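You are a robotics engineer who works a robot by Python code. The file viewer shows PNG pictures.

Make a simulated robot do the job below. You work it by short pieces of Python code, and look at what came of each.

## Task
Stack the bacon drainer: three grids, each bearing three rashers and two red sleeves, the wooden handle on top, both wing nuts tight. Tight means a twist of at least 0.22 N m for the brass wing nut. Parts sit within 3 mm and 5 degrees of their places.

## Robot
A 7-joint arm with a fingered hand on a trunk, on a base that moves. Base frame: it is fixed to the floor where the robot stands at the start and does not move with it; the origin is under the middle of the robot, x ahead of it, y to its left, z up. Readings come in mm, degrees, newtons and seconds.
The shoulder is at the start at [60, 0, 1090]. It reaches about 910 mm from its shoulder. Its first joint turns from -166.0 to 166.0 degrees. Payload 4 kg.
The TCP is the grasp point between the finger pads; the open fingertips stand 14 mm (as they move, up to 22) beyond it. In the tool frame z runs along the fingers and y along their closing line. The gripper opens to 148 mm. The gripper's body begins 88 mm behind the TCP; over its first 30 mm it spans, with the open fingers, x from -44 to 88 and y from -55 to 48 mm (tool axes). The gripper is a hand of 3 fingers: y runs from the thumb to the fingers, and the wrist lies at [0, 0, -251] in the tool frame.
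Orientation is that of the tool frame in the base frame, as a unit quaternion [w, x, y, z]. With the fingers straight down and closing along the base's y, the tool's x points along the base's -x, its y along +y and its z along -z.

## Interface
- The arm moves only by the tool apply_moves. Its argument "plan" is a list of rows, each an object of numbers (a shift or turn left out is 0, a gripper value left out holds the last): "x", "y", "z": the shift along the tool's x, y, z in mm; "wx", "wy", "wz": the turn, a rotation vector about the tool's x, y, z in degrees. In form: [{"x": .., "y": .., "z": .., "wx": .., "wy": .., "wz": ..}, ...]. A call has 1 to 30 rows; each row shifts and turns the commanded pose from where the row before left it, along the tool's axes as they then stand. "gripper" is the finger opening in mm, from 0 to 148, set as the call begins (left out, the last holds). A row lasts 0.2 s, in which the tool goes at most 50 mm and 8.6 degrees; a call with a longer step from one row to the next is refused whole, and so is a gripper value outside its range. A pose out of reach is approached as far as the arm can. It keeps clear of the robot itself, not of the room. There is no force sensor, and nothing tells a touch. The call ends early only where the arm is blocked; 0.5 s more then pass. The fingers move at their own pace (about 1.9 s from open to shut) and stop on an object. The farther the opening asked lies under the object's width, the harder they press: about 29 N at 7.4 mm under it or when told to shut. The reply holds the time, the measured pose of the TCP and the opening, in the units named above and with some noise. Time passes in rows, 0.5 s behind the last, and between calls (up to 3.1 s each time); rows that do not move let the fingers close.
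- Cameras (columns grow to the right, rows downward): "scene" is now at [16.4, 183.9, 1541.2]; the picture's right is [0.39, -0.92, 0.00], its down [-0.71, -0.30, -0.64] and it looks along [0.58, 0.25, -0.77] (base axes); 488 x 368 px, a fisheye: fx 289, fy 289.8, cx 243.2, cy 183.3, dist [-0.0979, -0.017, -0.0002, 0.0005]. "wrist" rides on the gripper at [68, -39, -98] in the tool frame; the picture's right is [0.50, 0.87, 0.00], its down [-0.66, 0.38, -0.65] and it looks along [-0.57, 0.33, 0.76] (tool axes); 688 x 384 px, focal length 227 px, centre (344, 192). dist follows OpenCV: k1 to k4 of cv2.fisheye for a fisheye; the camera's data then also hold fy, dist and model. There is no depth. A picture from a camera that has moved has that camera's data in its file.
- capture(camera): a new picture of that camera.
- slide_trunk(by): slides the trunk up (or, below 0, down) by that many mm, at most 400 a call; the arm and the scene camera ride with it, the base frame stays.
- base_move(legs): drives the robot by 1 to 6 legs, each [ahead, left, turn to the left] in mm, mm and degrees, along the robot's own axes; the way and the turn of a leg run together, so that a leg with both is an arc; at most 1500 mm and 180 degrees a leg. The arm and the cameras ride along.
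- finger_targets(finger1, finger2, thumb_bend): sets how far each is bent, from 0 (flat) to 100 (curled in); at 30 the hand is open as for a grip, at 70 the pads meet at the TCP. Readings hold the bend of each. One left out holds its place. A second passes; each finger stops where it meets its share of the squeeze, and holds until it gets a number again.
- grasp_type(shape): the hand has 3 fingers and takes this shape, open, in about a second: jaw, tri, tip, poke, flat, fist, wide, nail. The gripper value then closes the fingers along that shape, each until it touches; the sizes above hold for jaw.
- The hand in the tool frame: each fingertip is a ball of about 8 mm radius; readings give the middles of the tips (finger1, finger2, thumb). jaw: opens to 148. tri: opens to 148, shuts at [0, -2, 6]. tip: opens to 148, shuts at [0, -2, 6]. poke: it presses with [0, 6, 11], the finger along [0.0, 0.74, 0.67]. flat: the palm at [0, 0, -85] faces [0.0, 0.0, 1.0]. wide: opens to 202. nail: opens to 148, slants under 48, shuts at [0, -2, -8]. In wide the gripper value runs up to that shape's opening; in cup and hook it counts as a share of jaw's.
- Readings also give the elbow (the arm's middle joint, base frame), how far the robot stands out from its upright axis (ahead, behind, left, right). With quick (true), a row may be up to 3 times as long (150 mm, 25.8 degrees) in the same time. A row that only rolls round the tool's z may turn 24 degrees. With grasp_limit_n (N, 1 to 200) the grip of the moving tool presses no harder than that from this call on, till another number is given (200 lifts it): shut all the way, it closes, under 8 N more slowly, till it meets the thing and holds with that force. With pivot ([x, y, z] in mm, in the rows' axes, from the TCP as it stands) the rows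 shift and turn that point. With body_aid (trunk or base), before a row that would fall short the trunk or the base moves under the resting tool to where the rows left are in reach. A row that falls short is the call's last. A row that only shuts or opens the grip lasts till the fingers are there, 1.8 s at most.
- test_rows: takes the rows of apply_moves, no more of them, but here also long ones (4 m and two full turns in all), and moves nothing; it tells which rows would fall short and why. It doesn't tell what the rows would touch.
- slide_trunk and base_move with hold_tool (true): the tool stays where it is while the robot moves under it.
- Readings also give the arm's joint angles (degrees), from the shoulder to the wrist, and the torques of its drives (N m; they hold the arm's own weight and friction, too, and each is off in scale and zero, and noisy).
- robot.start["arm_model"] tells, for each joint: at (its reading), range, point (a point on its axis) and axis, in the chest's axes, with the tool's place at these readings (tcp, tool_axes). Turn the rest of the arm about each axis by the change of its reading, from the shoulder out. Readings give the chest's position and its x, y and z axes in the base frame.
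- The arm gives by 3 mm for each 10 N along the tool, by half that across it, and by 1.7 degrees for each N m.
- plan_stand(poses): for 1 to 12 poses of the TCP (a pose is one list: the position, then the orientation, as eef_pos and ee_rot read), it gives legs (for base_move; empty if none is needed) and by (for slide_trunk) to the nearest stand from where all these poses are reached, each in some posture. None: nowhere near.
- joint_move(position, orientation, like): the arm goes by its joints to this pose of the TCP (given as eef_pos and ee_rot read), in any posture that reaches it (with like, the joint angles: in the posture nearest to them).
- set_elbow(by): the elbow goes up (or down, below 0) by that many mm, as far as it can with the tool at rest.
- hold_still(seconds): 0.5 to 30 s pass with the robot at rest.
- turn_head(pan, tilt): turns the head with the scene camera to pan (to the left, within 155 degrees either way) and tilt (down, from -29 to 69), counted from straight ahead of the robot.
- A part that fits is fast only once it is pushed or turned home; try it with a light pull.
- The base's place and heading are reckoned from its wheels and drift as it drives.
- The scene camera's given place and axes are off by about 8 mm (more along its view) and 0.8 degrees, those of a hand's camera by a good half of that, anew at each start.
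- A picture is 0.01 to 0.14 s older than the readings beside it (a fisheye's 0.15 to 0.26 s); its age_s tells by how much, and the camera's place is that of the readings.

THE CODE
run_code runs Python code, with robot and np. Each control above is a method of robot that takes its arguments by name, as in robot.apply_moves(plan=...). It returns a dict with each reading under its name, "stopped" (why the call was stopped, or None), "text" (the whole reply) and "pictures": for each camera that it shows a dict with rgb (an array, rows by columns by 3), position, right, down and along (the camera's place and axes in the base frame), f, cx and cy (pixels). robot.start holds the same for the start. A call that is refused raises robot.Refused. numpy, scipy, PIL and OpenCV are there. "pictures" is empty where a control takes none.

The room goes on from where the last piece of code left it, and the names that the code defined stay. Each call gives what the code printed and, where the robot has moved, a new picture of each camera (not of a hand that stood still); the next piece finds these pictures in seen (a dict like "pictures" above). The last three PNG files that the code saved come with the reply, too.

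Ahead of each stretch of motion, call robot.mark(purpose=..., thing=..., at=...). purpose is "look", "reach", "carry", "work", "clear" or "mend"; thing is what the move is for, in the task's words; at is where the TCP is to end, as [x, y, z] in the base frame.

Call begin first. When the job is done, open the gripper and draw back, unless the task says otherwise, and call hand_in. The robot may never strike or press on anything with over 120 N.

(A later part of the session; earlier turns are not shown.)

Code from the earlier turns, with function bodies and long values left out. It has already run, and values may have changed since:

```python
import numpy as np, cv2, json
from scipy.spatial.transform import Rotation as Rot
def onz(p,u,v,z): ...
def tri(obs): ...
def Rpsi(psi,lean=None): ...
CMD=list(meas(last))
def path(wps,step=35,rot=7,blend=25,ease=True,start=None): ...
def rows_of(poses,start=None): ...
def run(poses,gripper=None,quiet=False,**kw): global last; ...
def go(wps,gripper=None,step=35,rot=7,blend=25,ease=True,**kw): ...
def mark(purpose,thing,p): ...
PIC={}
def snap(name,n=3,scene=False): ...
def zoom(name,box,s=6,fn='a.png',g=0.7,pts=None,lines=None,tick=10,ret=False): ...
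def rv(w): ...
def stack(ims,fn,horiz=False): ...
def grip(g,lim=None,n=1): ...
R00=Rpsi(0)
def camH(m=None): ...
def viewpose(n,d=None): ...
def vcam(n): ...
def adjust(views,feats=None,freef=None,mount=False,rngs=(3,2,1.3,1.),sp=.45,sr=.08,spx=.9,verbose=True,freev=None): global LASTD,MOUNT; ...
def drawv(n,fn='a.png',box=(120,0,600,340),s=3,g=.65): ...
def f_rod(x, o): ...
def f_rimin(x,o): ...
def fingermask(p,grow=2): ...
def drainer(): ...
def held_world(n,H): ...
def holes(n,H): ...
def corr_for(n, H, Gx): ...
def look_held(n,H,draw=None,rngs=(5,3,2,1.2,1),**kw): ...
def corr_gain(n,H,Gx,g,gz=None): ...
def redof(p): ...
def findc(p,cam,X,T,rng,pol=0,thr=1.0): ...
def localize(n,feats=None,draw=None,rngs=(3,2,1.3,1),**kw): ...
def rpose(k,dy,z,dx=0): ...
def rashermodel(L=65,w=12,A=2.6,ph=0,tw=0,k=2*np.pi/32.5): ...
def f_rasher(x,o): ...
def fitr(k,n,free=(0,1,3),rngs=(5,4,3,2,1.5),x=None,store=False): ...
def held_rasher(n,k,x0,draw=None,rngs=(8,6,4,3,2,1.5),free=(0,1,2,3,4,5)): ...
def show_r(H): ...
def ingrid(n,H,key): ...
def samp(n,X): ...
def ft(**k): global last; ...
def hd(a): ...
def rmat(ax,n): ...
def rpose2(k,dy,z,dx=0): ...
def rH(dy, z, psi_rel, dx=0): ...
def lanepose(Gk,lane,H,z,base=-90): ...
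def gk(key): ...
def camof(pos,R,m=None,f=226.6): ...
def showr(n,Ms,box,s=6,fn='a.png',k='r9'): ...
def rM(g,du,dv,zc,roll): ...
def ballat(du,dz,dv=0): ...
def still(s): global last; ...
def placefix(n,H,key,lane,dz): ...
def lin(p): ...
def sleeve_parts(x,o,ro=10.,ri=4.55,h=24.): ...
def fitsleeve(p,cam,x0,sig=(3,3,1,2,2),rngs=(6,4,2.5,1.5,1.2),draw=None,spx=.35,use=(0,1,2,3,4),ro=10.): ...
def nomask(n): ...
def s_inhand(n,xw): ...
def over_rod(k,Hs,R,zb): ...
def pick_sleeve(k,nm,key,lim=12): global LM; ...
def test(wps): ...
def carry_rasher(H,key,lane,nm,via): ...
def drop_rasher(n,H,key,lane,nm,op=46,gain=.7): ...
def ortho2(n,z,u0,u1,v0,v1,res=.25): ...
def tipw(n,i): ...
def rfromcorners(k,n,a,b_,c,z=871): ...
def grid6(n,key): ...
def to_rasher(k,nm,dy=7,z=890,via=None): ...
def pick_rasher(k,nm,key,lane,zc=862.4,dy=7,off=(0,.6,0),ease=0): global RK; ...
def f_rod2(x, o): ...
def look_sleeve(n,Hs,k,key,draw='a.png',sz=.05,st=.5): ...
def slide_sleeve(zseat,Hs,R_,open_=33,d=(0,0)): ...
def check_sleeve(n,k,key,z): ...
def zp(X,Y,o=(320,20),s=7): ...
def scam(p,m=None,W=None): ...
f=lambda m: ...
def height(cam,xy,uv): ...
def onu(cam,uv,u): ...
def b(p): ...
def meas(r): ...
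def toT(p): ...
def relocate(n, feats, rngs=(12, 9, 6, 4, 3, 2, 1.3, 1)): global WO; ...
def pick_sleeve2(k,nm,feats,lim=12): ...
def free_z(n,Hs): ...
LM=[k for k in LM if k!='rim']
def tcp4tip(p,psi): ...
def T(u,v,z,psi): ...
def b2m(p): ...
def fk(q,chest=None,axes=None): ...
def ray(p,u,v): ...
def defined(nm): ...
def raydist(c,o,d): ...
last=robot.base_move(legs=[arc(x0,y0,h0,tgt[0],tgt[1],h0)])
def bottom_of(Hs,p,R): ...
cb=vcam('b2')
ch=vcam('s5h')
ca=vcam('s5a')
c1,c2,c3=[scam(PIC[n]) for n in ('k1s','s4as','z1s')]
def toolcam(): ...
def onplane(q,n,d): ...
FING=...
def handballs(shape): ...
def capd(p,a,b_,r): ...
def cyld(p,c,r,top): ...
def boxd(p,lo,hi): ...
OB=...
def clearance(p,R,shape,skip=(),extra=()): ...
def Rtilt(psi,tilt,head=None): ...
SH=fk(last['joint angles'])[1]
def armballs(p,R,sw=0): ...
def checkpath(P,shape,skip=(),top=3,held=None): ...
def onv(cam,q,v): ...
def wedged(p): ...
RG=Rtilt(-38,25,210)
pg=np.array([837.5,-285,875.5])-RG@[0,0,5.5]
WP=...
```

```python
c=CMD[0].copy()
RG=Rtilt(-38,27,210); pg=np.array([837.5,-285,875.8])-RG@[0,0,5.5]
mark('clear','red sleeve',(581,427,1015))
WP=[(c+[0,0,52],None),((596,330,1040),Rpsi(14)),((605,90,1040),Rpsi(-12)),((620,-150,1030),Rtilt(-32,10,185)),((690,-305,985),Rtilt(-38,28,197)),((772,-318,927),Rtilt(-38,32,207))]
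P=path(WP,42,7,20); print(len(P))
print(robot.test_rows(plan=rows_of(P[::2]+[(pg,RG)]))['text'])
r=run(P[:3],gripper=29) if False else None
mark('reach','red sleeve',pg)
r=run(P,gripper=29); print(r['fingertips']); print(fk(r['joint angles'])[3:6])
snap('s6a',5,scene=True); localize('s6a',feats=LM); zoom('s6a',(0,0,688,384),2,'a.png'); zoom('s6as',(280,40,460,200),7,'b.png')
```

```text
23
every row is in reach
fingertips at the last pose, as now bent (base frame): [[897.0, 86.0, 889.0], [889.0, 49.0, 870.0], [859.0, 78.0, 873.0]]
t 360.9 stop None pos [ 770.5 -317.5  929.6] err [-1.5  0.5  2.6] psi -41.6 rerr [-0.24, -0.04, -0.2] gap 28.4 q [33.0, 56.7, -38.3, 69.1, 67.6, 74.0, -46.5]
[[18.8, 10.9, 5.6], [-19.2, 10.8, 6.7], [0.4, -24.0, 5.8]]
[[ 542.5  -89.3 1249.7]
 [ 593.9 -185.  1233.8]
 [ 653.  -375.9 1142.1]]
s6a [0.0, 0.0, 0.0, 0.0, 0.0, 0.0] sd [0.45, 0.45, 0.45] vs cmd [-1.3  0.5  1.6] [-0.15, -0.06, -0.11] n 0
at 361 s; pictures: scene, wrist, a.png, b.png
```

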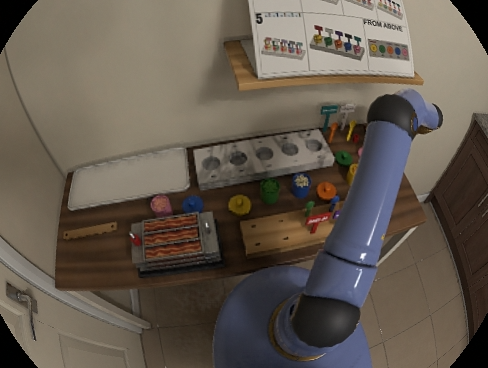

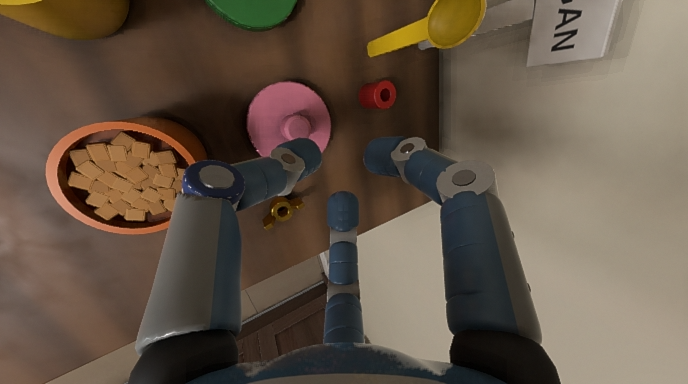

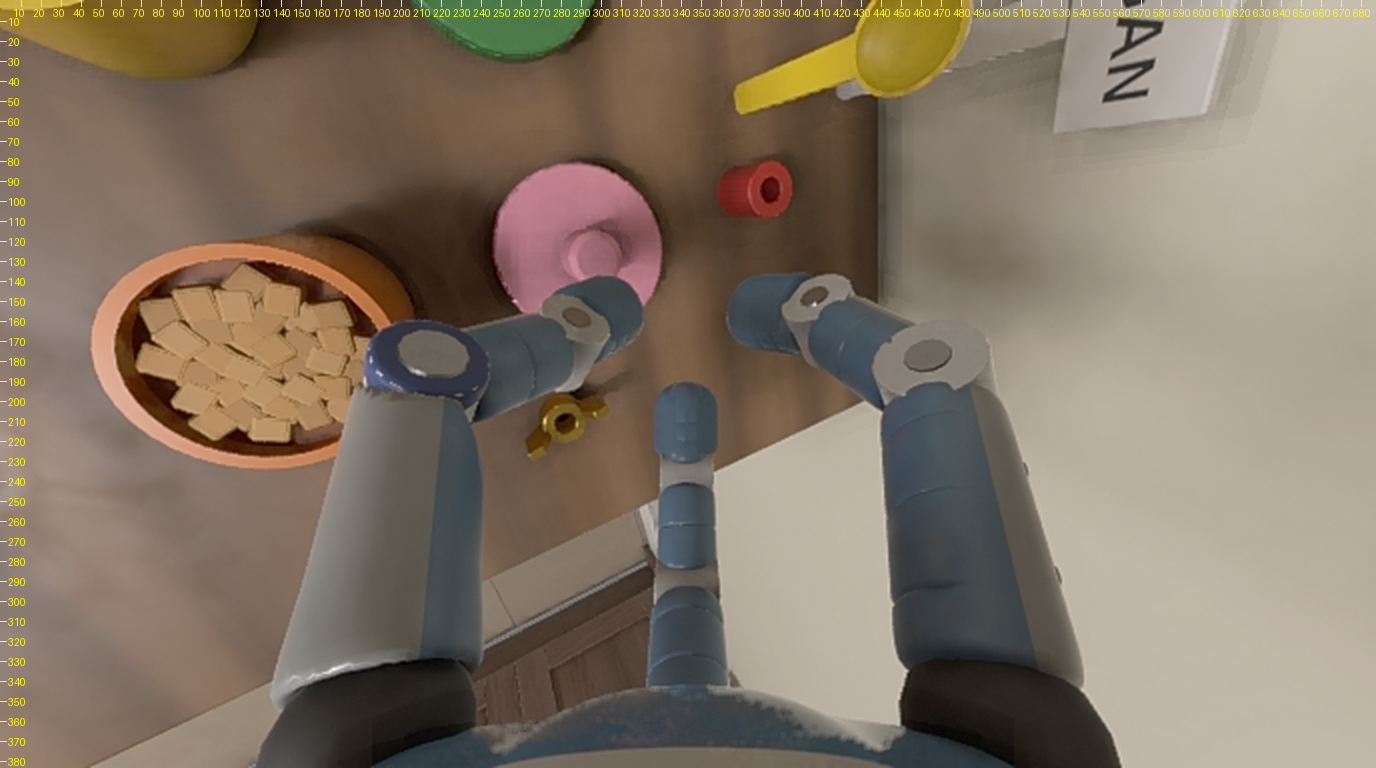

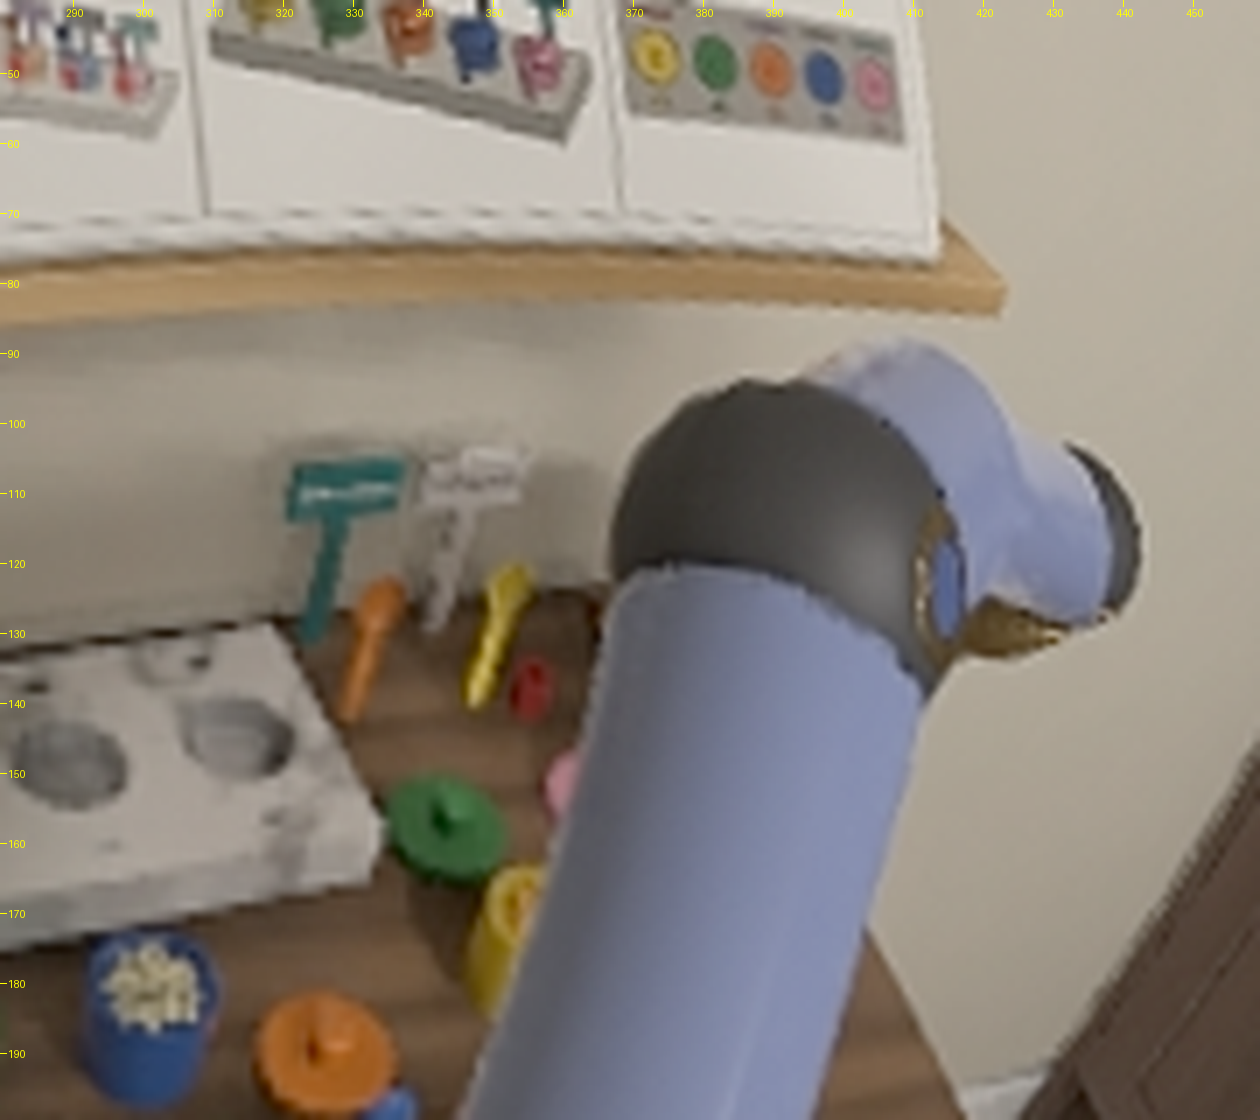

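```python
c6=vcam('s6a')
x=fitsleeve(PIC['s6a'],c6,[837.5,-285,884.2,0,0,0],sig=(3,3,.02,.1,.1),ro=9.87,draw='a.png')
print('spoon base',tri([(c6,367.5,49),(cb,365,293.8)]),[onz(c6,*q,872) for q in [(366,43),(369,56)]])
o,d=ray(c6,455,47); print('bowl edge',o+d*(838-o[0])/d[0])
for q in [(526,65),(602,56)]:
    o,d=ray(c6,*q); print('sign',o+d*(891-o[0])/d[0])
print('n2',onz(c6,281.5,211,871.9),tri([(c6,281.5,211),(ca,372.5,227),(ch,418.5,270.5)]))
print('table back',onz(c6,438,100,860.2))
zoom('s6a',(255,185,315,240),18,'b.png')
```

```text
sleeve [836.84, -284.69, 884.2, -0.01, -0.05] bottom [836.86, -284.69, 860.2] 0:24/-0.16 1:16/0.32 2:20/-0.04 3:28/-0.17 4:20/-0.62
spoon base (array([ 839. , -251.7,  865.8]), [0.1, 0.1]) [array([ 834.2, -248.4,  872. ]), array([ 835.3, -256.8,  872. ])]
bowl edge [ 838.  -264.8  945.3]
sign [ 891.  -282.   949.8]
sign [ 891.  -282.4  981.8]
n2 [ 736.8 -349.3  871.9] (array([ 736.5, -349.3,  871.5]), [0.3, 1.0, 0.8])
table back [ 916.2 -305.7  860.2]
at 361 s; pictures: a.png, b.png
```

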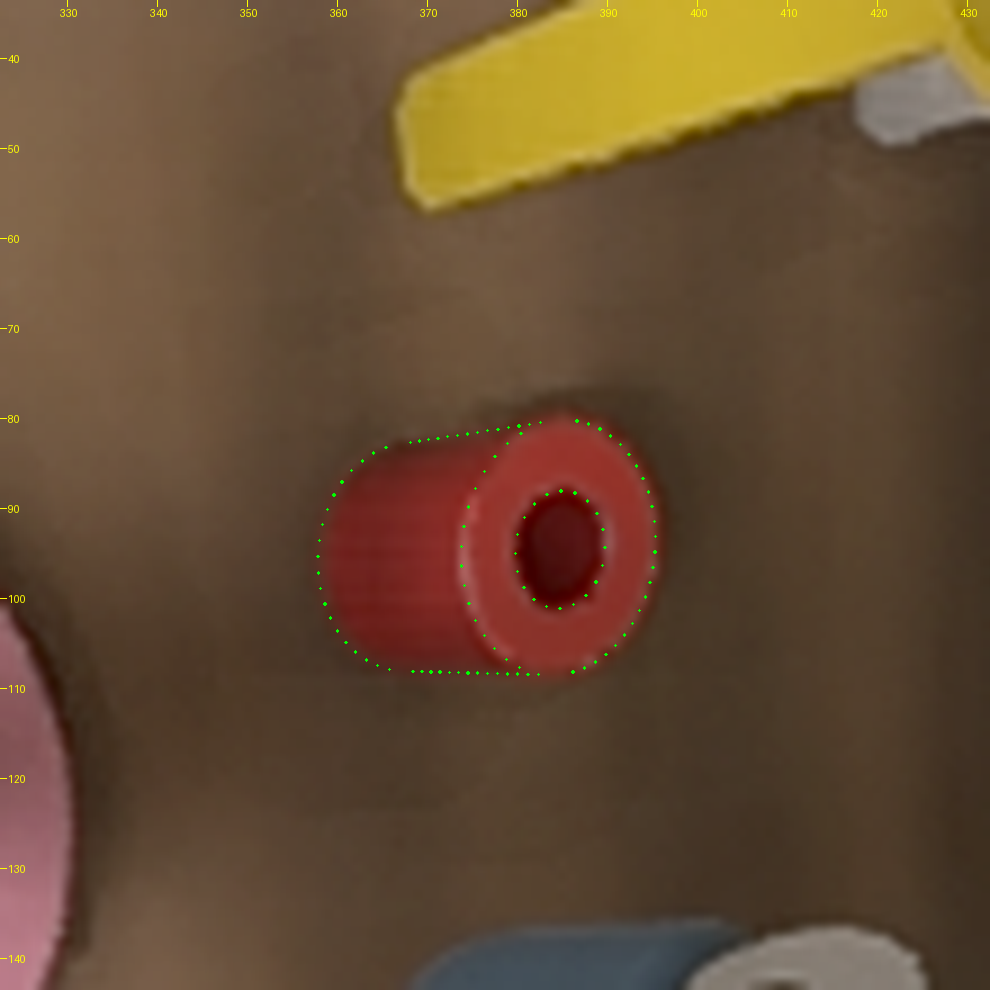

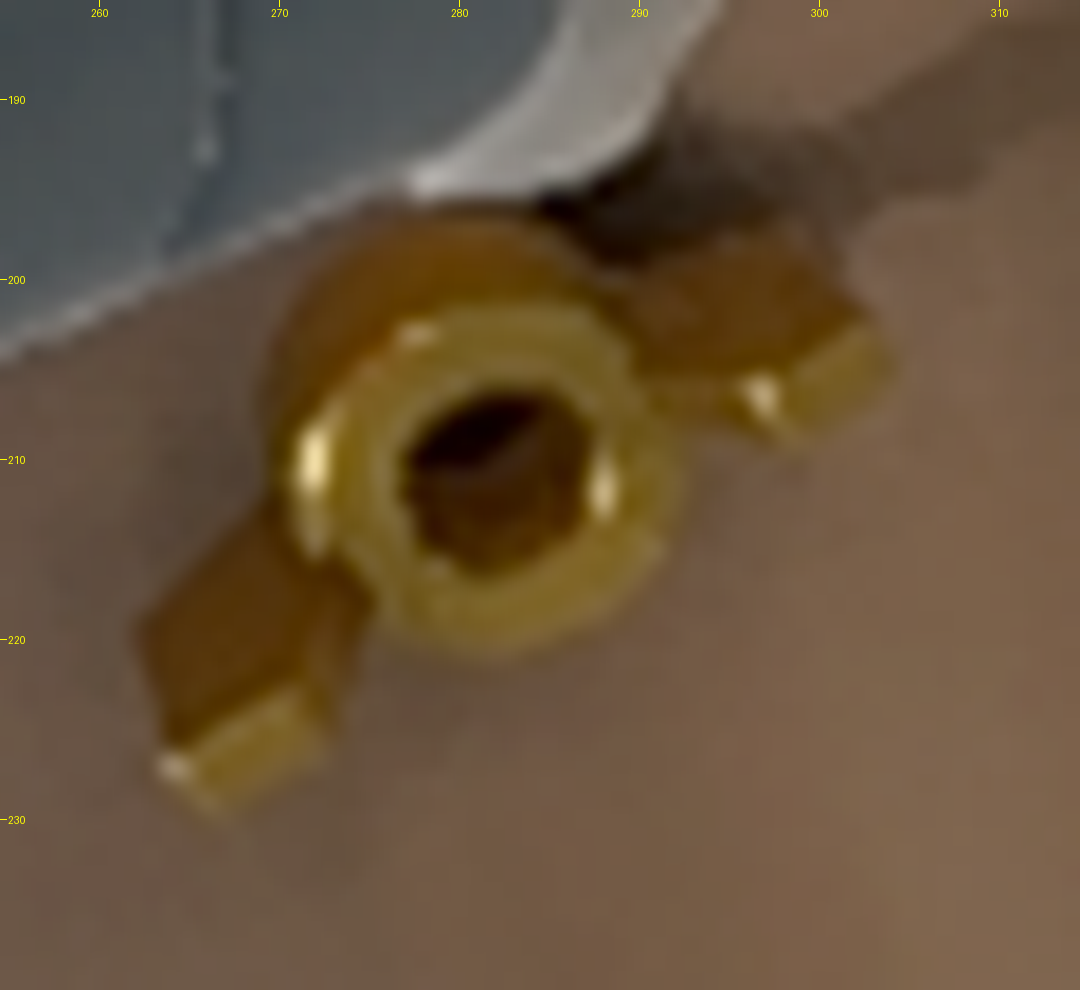

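```python
OB['yspoon']=lambda p:min(capd(p,(838,-252.5,860),(838,-252.5,925),5.5),boxd(p,(833,-265,922),(843,-240,960)))
OB['signs']=lambda p:min(boxd(p,(888,-283,949),(896,-150,983)),boxd(p,(886,-262,860),(900,-246,950)))
S6=x[:3].copy(); e=np.array([-1.0,.4,1.2])
pg=np.r_[S6[:2]+1.0*hd(30)[:2],875.5]-RG@[0,0,5.5]
WP=[(pg+[-17,-9,21],Rtilt(-38,28.5,210)),(pg+[-3,-1.5,12],RG),(pg,RG)]
P=path(WP,18,7,5); checkpath(P,'jaw29',top=4)
r=run([(p-e,R) for p,R in P]); print(r['fingertips'],r['joint torques']); print(fk(r['joint angles'])[3:6])
snap('s6b',5,scene=True); print(viewpose('s6b')[0],pg,[tipw('s6b',i) for i in range(3)])
x=fitsleeve(PIC['s6b'],vcam('s6b'),[*S6,0,0,0],sig=(3,3,.02,.1,.1),ro=9.87,draw='a.png')
```

```text
[ 780 -314  923] 589 [(18.0, 'plid', 'th0'), (25.1, 'ocup', 'th1'), (31.4, 'n2', 'f20'), (40.2, 'shelf', 'body-251')]
[ 794 -307  915] 594 [(12.7, 'plid', 'th0'), (27.6, 'yspoon', 'f11'), (28.0, 'ocup', 'th1'), (31.7, 'shelf', 'fore')]
[ 808 -300  907] 600 [(15.5, 'plid', 'th0'), (15.9, 'yspoon', 'f11'), (23.9, 'shelf', 'fore'), (27.3, 'table', 'f20')]
[ 822 -292  899] 607 [(8.2, 'yspoon', 'f11'), (15.3, 'plid', 'th0'), (16.7, 'shelf', 'fore'), (19.3, 'table', 'f20')]
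[ 834 -286  888] 611 [(6.8, 'yspoon', 'f12'), (8.6, 'table', 'f20'), (14.0, 'signs', 'f11'), (14.2, 'shelf', 'fore')]
[ 836 -285  880] 611 [(0.8, 'table', 'f20'), (6.6, 'yspoon', 'f12'), (12.0, 'plid', 'th0'), (12.8, 'signs', 'f11')]
t 362.6 stop None pos [ 836.5 -286.   881.2] err [-0.  -0.1  2. ] psi -40.1 rerr [-0.1, -0.18, 0.07] gap 28.4 q [28.2, 65.1, -37.2, 58.0, 65.3, 70.7, -34.9]
[[18.8, 10.9, 5.6], [-19.2, 10.8, 6.7], [0.4, -24.0, 5.8]] [1.03, -18.81, -3.15, -5.63, 0.58, 0.06, 0.02]
[[ 575.1  -78.  1204.2]
 [ 644.1 -162.4 1190.9]
 [ 738.3 -341.7 1105.2]]
[ 836.3 -286.   881. ] [ 835.5 -285.4  880.4] [array([ 856.6, -277.7,  885.8]), array([ 837. , -305.5,  868.8]), array([ 820.7, -269.1,  871.9])]
sleeve [836.78, -285.48, 884.2, -0.01, -0.01] bottom [836.78, -285.48, 860.2] 0:8/0.08 1:12/-0.02 2:9/0.26 3:23/-0.45 4:9/-0.30
at 363 s; pictures: scene, wrist, a.png
```

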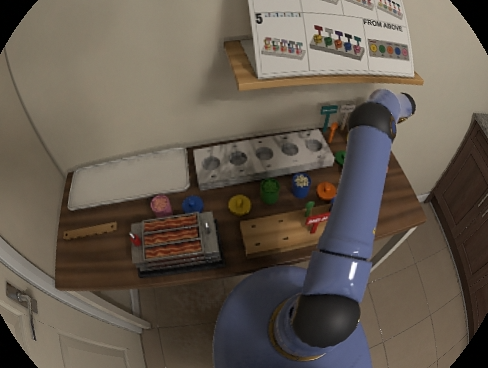

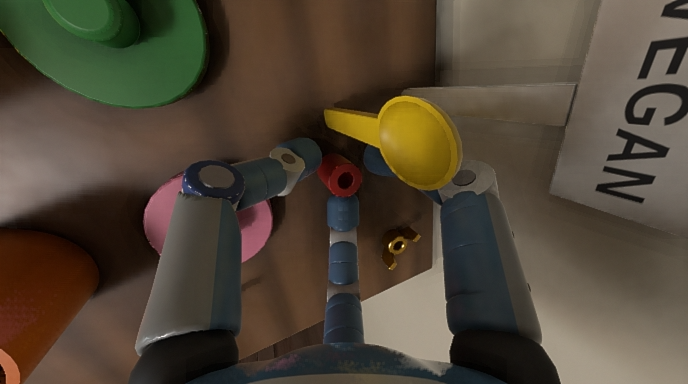

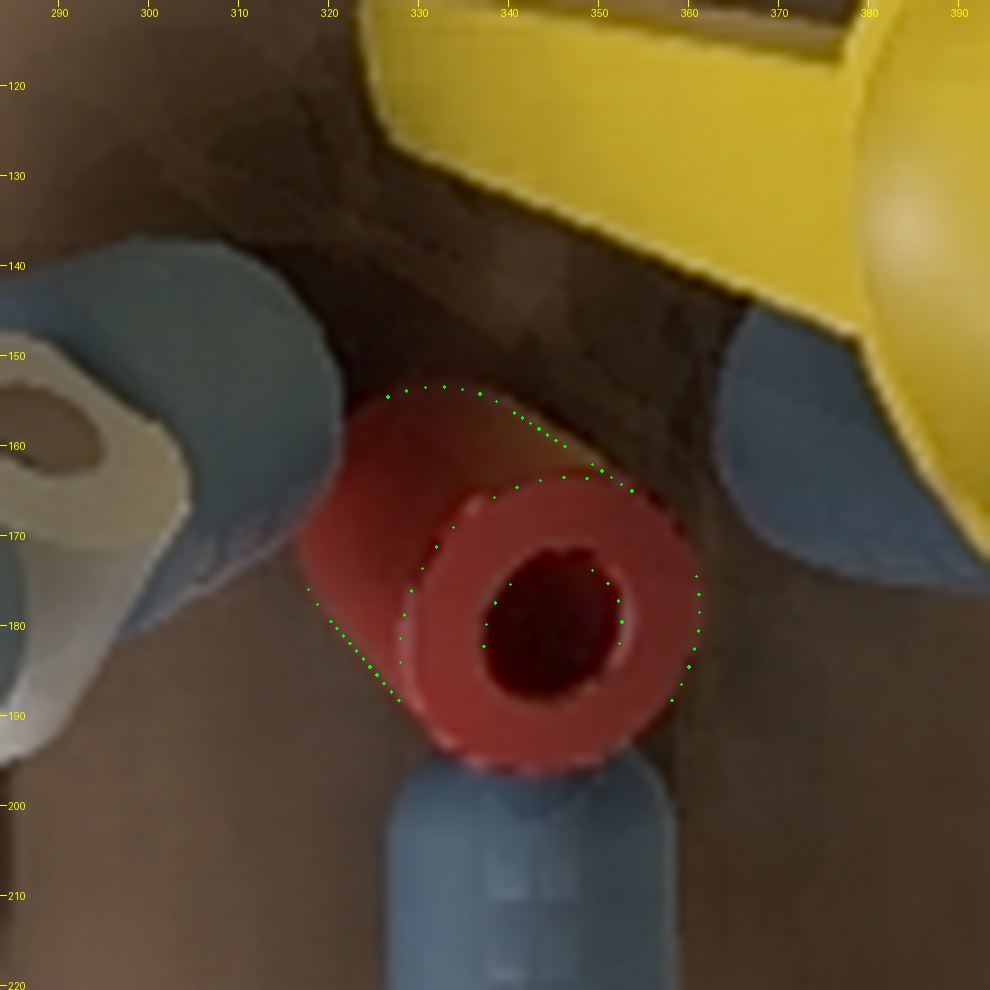

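```python
r=grip(0,8); snap('s6c',5); PIC['s6c']['prior']=viewpose('s6b'); print([tipw('s6c',i) for i in range(3)],r['joint torques'])
xw=fitsleeve(nomask('s6c'),vcam('s6c'),[*x[:2],884.2,0,0,0],sig=(3,3,.1,3,3),use=(0,1,2,4),ro=9.87,draw='a.png')
Hs=s_inhand('s6c',xw); print(Hs)
```

```text
t 363.9 stop None pos [ 836.9 -286.7  882.5] err [ 0.4 -0.8  3.3] psi -40.1 rerr [-0.1, -0.18, 0.07] gap 17.7 q [28.3, 65.1, -37.1, 57.9, 65.3, 70.7, -34.9]
tips [[13.3, 6.8, 4.4], [-13.4, 7.3, 5.1], [-0.3, -15.1, 4.8]] [67.0, 66.0, 65.0]
[array([ 850.2, -279.5,  883.9]), array([ 836.8, -299.3,  872.1]), array([ 826.7, -275.5,  874. ])] [0.25, -19.09, -3.28, -5.37, 0.54, 0.13, 0.02]
sleeve [835.94, -287.8, 884.2, 4.84, -9.14] bottom [839.75, -285.78, 860.59] 0:22/-0.09 1:16/-0.11 2:15/0.32 4:6/-0.29
[  1.4  -0.2   3.4 -15.4   5.9   0. ]
at 364 s; pictures: scene, wrist, a.png
```

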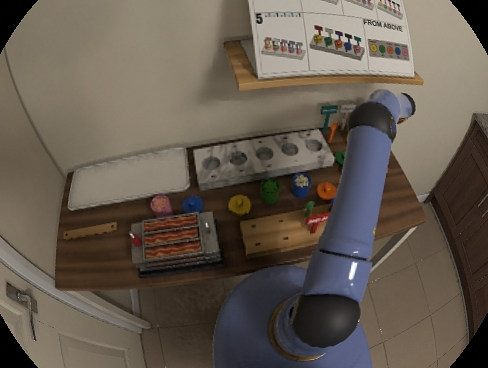

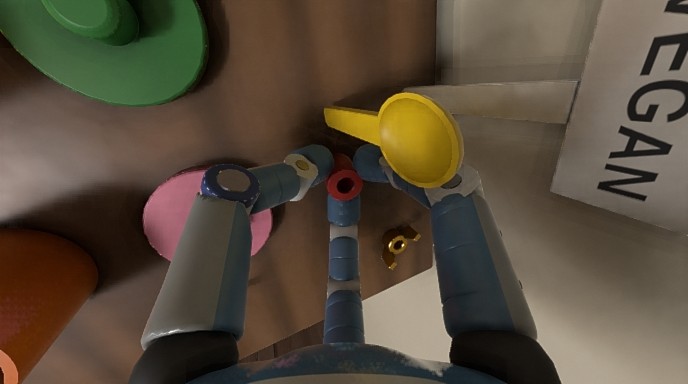

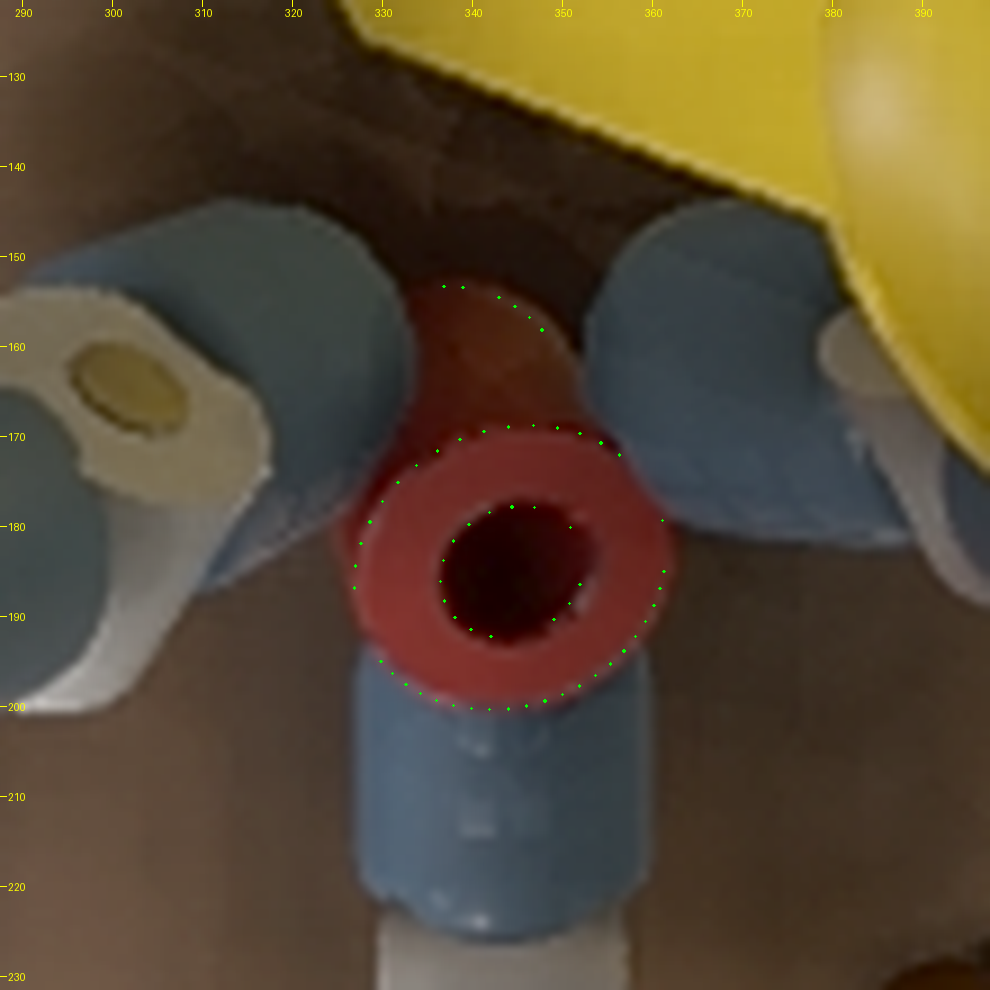

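```python
c=CMD[0].copy(); held=[('sl',np.array([0,0,14.]),13)]
WP=[(c+[-2,-3,10],RG),(c+[-22,-14,24],Rtilt(-38,29,210)),((772,-322,932),Rtilt(-38,31,207)),((700,-305,985),Rtilt(-38,26,200))]
P=path(WP,24,7,6); checkpath(P,'jaw17',top=4,held=held)
mark('carry','red sleeve',(577,250.4,962))
r=run(P); print(r['fingertips'])
snap('s6d',5); H2=fitsleeve(nomask('s6d'),camH(),Hs,sig=(3,3,2,10,10),rngs=(6,4,2.5,1.5,1.2),use=(0,1,2,4),ro=9.9,draw='a.png')
```

```text
[ 833 -290  890] 612 [(4.4, 'table', 'sl'), (9.2, 'yspoon', 'f12'), (14.5, 'shelf', 'fore'), (18.0, 'signs', 'f11')]
[ 816 -299  902] 607 [(15.7, 'yspoon', 'f11'), (16.9, 'table', 'sl'), (17.5, 'plid', 'th0'), (20.9, 'shelf', 'fore')]
[ 798 -308  914] 600 [(19.0, 'plid', 'th0'), (27.3, 'shelf', 'fore'), (28.8, 'table', 'sl'), (28.9, 'yspoon', 'f11')]
[ 781 -317  926] 593 [(24.3, 'plid', 'sl'), (31.1, 'ocup', 'th1'), (33.8, 'shelf', 'body-251'), (37.2, 'n2', 'f20')]
[ 763 -320  939] 583 [(30.9, 'plid', 'sl'), (34.4, 'ocup', 'th1'), (37.6, 'shelf', 'body-251'), (41.2, 'n2', 'f20')]
[ 745 -316  952] 569 [(36.0, 'ocup', 'th0'), (42.4, 'plid', 'sl'), (43.4, 'shelf', 'body-251'), (52.3, 'n2', 'sl')]
[ 726 -311  966] 555 [(37.6, 'ocup', 'sl'), (49.8, 'shelf', 'body-215'), (58.0, 'plid', 'sl'), (65.8, 'n2', 'sl')]
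[ 708 -307  979] 542 [(42.4, 'ocup', 'sl'), (57.8, 'shelf', 'body-215'), (76.3, 'plid', 'sl'), (79.6, 'n2', 'sl')]
[ 700 -305  985] 536 [(47.5, 'ocup', 'sl'), (61.0, 'shelf', 'body-185'), (84.2, 'ycup', 'th0'), (85.3, 'plid', 'sl')]
t 366.2 stop None pos [ 697.6 -307.5  985.8] err [-2.4 -2.5  0.8] psi -40.7 rerr [-0.04, 0.08, -0.03] gap 17.9 q [27.9, 42.9, -44.4, 84.7, 58.9, 71.5, -50.3]
[[12.8, 7.0, 5.2], [-13.4, 7.3, 5.1], [-0.3, -15.1, 4.8]]
sleeve [1.26, -0.15, 3.74, -14.42, 5.65] bottom [-1.08, -6.12, -19.39] 0:24/-0.05 1:14/0.09 2:18/0.31 4:10/-0.08
at 366 s; pictures: scene, wrist, a.png
```

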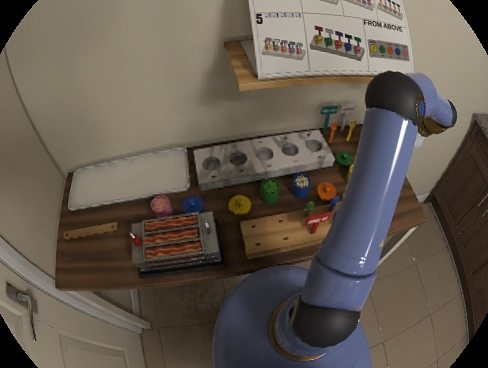

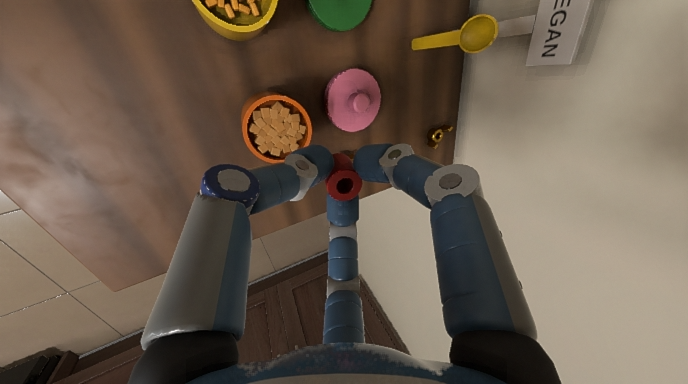

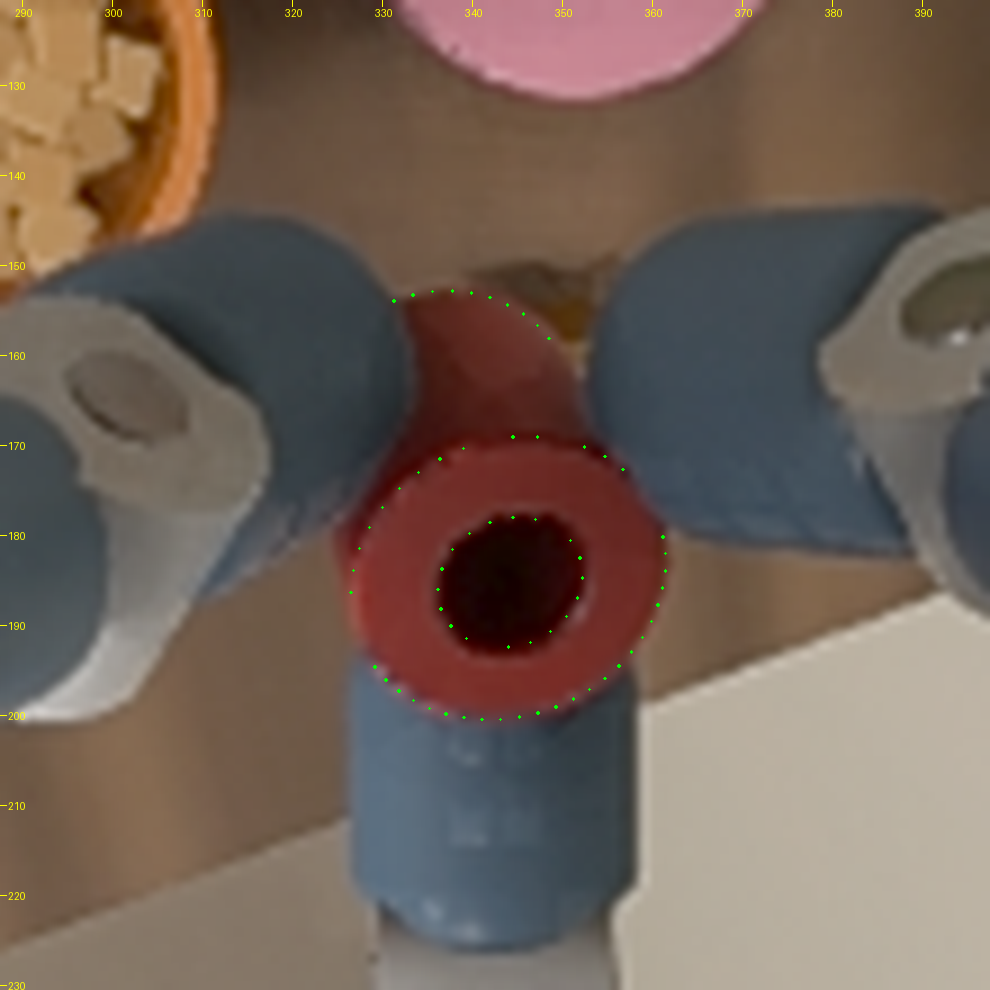

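```python
def upright(psi,H):
    a=rv(H[3:])@[0,0,1.]; ax=np.cross(a,[0,0,1.]); ax*=np.degrees(np.arcsin(np.linalg.norm(ax)))/np.linalg.norm(ax)
    return rv([0,0,psi])@rv(ax)@R00
Hs=H2.copy(); Hs[2]+=.3; Hs=fitsleeve(nomask('s6d'),camH(),Hs,sig=(3,3,.05,10,10),use=(0,1,2,4),ro=9.9)
R_=upright(-31.5,Hs); p=over_rod('rodR',Hs,R_,993.3); print(p,R_[:,2])
WP=[((640,-200,1030),Rtilt(-35,20,205)),((612,0,1042),R_),((590,200,1036),R_),(p+[2,-5,12],R_),(p,R_)]
P=path(WP,42,7,22); checkpath(P[:9],'jaw17',held=held)
print(robot.test_rows(plan=rows_of(P))['text'])
r=run(P); print(r['fingertips'])
snap('s6e',4); xf_=free_z('s6e',Hs)
H2,err=look_sleeve('s6e',Hs,'rodR','G3',st=2)
```

```text
sleeve [1.14, 0.09, 4.04, -14.61, 5.88] bottom [-1.29, -5.96, -19.06] 0:24/-0.07 1:14/0.01 2:17/0.17 4:10/-0.05
[ 576.8  251.6 1013.3] [ 0.2  0.2 -1. ]
[ 690 -287  993] 521 [(54.9, 'ocup', 'sl'), (63.2, 'shelf', 'body-185'), (75.7, 'ycup', 'sl')]
[ 671 -255 1006] 494 [(65.1, 'shelf', 'body-125'), (68.9, 'ocup', 'sl'), (72.1, 'ycup', 'sl')]
[ 653 -223 1020] 469 [(67.1, 'shelf', 'body-125'), (74.7, 'woodsigns', 'th1'), (82.3, 'ycup', 'sl')]
[ 639 -188 1030] 444 [(56.6, 'woodsigns', 'th0'), (71.1, 'shelf', 'body-125'), (93.6, 'ycup', 'sl')]
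[ 633 -149 1033] 419 [(48.4, 'woodsigns', 'sl'), (73.0, 'shelf', 'body-125'), (103.8, 'ycup', 'sl')]
[ 627 -110 1035] 395 [(46.4, 'woodsigns', 'sl'), (74.9, 'shelf', 'body-125'), (123.7, 'ycup', 'sl')]
[ 622  -71 1038] 374 [(45.0, 'woodsigns', 'sl'), (76.9, 'shelf', 'body-125'), (149.9, 'ycup', 'f20')]
[ 616  -32 1040] 357 [(44.3, 'woodsigns', 'sl'), (79.0, 'shelf', 'body-125'), (153.5, 'table', 'sl')]
[ 611    8 1042] 341 [(43.5, 'woodsigns', 'sl'), (81.7, 'shelf', 'body-125'), (154.9, 'table', 'sl')]
every row is in reach
fingertips at the last pose, as now bent (base frame): [[440.0, 473.0, 1014.0], [437.0, 447.0, 1008.0], [416.0, 464.0, 1009.0]]
t 369.8 stop None pos [ 576.6  251.8 1017. ] err [-0.3  0.2  3.7] psi -32.4 rerr [-0.11, -0.21, -0.15] gap 17.4 q [-29.5, -11.7, 0.0, 139.3, 3.0, 36.6, 58.8]
[[12.8, 7.0, 5.2], [-13.4, 7.3, 5.1], [-0.3, -15.1, 4.8]]
sleeve [2.14, -0.26, 3.44, -11.55, 5.41] bottom [-0.11, -5.06, -19.97] 0:24/-0.04 1:14/-0.11 2:10/0.19 4:12/0.05
sleeve [1.9, 0.1, 4.04, -11.74, 5.75] bottom [-0.49, -4.77, -19.34] 0:24/-0.11 1:14/-0.21 2:12/0.25 4:10/-0.03
s6e [-0.38, 0.23, 0.12, -0.01, -0.05, -0.06] sd [0.09, 0.16, 0.21] vs cmd [-0.7  0.5  2.4] [-0.07, -0.17, -0.15] n 573
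bottom-rod [0.62, 1.06, 6.52] tilt [-1.78, -2.3]
at 370 s; pictures: scene, wrist, a.png
```

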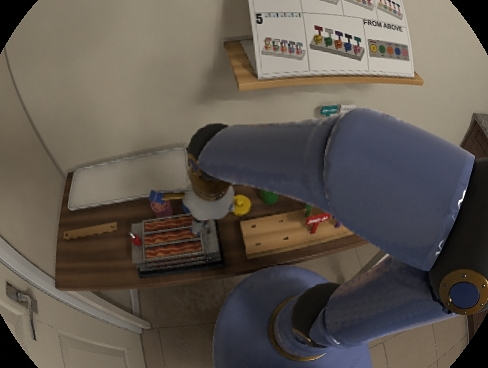

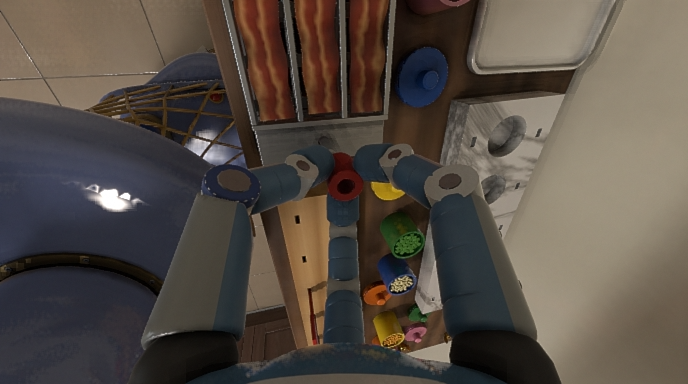

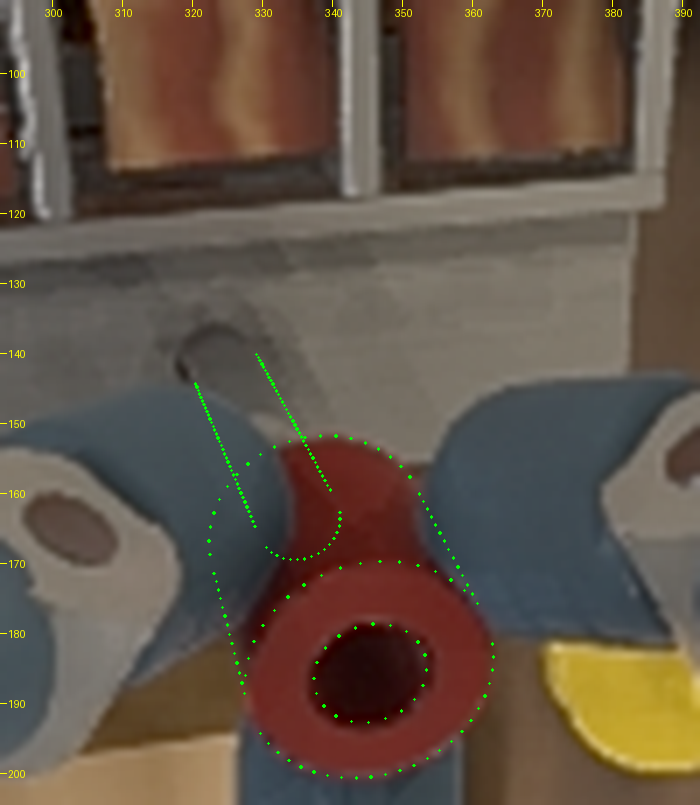

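```python
def aim_sleeve(H2,err,psi,h,gain=.7):
    R_=upright(psi,H2); b0=bottom_of(H2,*CMD); tgt=b0-np.r_[err[:2]*gain,err[2]-h]
    return tgt-bottom_of(H2,np.zeros(3),R_),R_
H2,err=look_sleeve('s6e2',H2,'rodR','G3',st=2)
p,R_=aim_sleeve(H2,err,-31.5,1.3); print(p)
r=go([(p,R_)],step=4,blend=0); H2,err=look_sleeve('s6f',H2,'rodR','G3',st=2); free_z('s6f',H2)
```

```text
sleeve [1.85, 0.06, 4.03, -11.52, 5.22] bottom [-0.32, -4.73, -19.38] 0:24/-0.09 1:11/-0.14 2:13/0.26 4:12/-0.08
s6e2 [-0.39, 0.24, 0.12, -0.01, -0.05, -0.06] sd [0.09, 0.16, 0.21] vs cmd [-0.8  0.5  2.4] [-0.07, -0.17, -0.15] n 574
bottom-rod [0.8, 1.01, 6.51] tilt [-2.36, -2.21]
[ 577.   251.7 1008.1]
t 370.7 stop None pos [ 576.2  253.5 1011.2] err [-0.8  1.8  3.1] psi -32.3 rerr [0.14, -0.12, -0.25] gap 17.5 q [-29.3, -9.0, 0.8, 137.3, 1.8, 39.0, 60.2]
sleeve [1.91, 0.69, 4.03, -12.42, 4.89] bottom [-0.11, -4.47, -19.32] 0:24/-0.24 1:10/-0.06 2:18/0.15 4:12/-0.09
s6f [-0.11, 0.18, -0.05, 0.01, -0.01, 0.02] sd [0.09, 0.16, 0.2] vs cmd [-0.3  0.9  2.6] [0.11, -0.06, -0.08] n 584
bottom-rod [0.96, 0.84, 1.6] tilt [0.13, 0.83]
sleeve [2.22, 0.2, 3.26, -12.22, 4.94] bottom [0.17, -4.87, -20.1] 0:24/-0.05 1:11/-0.05 2:15/0.09 4:12/0.06
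at 371 s; pictures: scene, wrist, a.png
```

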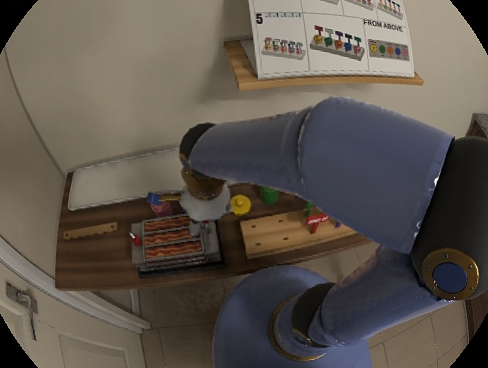

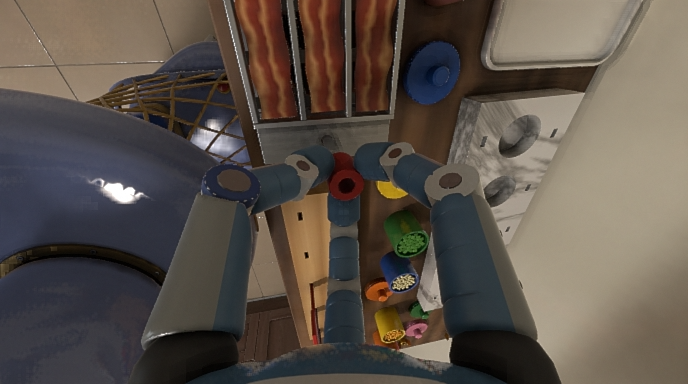

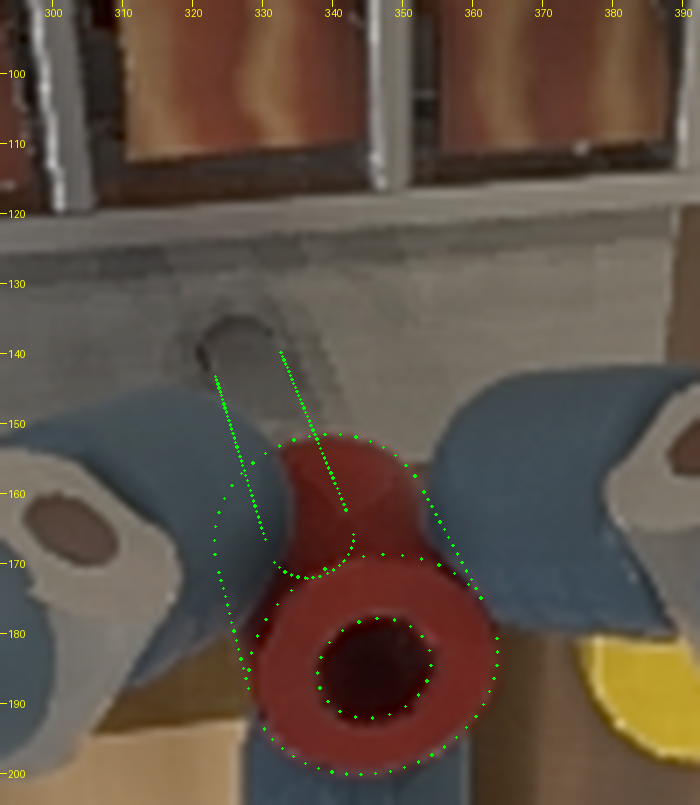

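```python
c=CMD[0].copy(); print(last['joint torques'])
p=c+[-.85,-.7,0]
r=run([(p+[0,0,-.3],R_),(p+[0,0,-1.5],R_),(p+[0,0,-3.5],R_),(p+[0,0,-5.6],R_)]); print(r['joint torques'],r['fingertips'])
H3,err=look_sleeve('s6g',H2,'rodR','G3',st=2); free_z('s6g',H2)
```

```text
[0.32, -4.79, -0.07, -5.81, 0.16, -0.26, -0.01]
t 371.8 stop None pos [ 575.2  250.5 1006.4] err [-1.  -0.4  3.9] psi -32.3 rerr [0.14, -0.12, -0.25] gap 18.1 q [-29.2, -8.6, 0.7, 138.1, 1.9, 37.7, 59.9]
[0.35, -4.44, 0.2, -5.81, 0.07, -0.25, 0.03] [[12.5, 8.2, 5.1], [-13.4, 7.3, 5.1], [0.3, -14.0, 5.0]]
sleeve [2.23, 0.4, 4.03, -13.06, 5.28] bottom [0.04, -5.01, -19.25] 0:24/-0.05 1:13/-0.15 2:14/0.31 4:11/-0.07
s6g [0.45, 0.47, -0.28, 0.02, -0.02, 0.06] sd [0.08, 0.15, 0.19] vs cmd [0.1 0.3 2.3] [0.17, -0.07, -0.08] n 583
bottom-rod [0.32, -0.98, -4.35] tilt [0.79, 1.09]
sleeve [2.41, 0.11, 3.58, -12.91, 5.05] bottom [0.32, -5.25, -19.73] 0:24/-0.03 1:13/-0.07 2:13/0.33 4:12/0.01
at 372 s; pictures: scene, wrist, a.png
```

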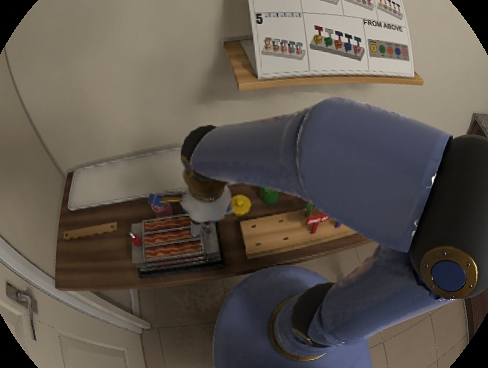

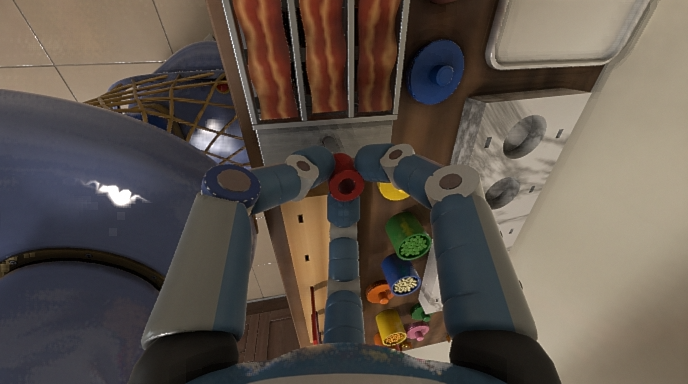

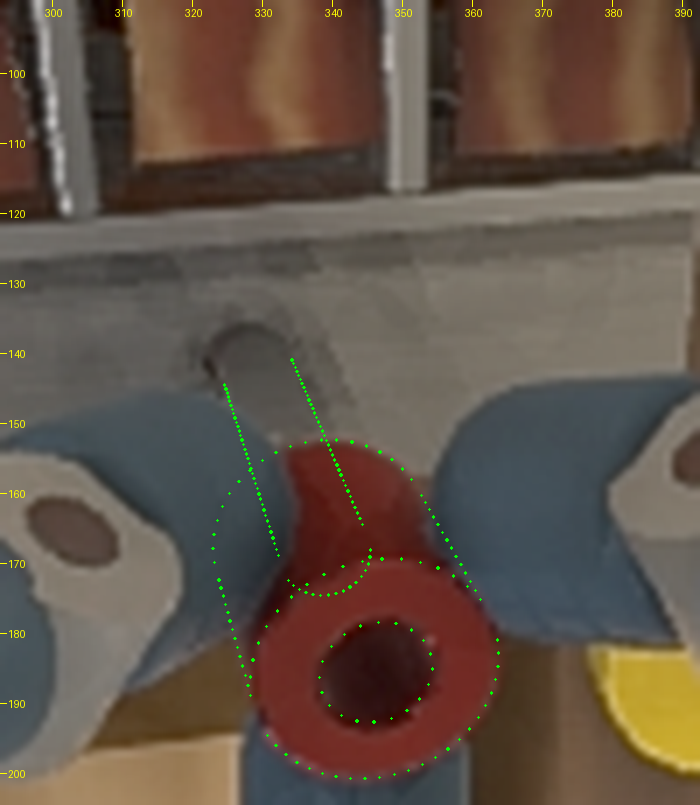

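```python
c=CMD[0].copy()
r=go([(c+[0,.3,-41.5],R_)],step=16,blend=0); print(r['fingertips'],r['joint torques'])
mark('clear','red sleeve',(577,251,1030))
r=grip(36,12)
check_sleeve('s6h','rodR','G3',964.3)
```

```text
t 373.0 stop None pos [575.9 251.1 962.6] err [-0.3 -0.2  1.6] psi -32.3 rerr [0.25, -0.09, -0.24] gap 17.7 q [-29.0, -3.1, 0.9, 141.9, 2.3, 28.5, 59.5]
[[12.5, 8.2, 5.1], [-13.4, 7.3, 5.1], [0.3, -14.0, 5.0]] [0.32, -5.84, -0.04, -5.36, 0.07, -0.31, 0.0]
t 374.5 stop None pos [576.7 251.7 963.2] err [0.6 0.4 2.2] psi -32.3 rerr [0.25, -0.09, -0.24] gap 36.5 q [-29.0, -3.2, 0.8, 141.8, 2.5, 28.7, 59.3]
tips [[22.2, 13.1, 5.9], [-22.1, 13.2, 5.4], [0.3, -26.1, 5.2]] [60.0, 60.0, 60.0]
s6h [0.52, 0.1, 0.71, -0.03, 0.04, 0.01] sd [0.06, 0.17, 0.16] vs cmd [0.6 0.3 2.6] [0.16, -0.02, -0.1] n 409
sleeve [576.93, 250.23, 963.13, -0.28, -1.02] bottom [577.36, 250.12, 939.13] 0:13/-0.00 1:10/0.38 2:2/-0.61 4:18/-0.37
at 375 s; pictures: scene, wrist, a.png
```

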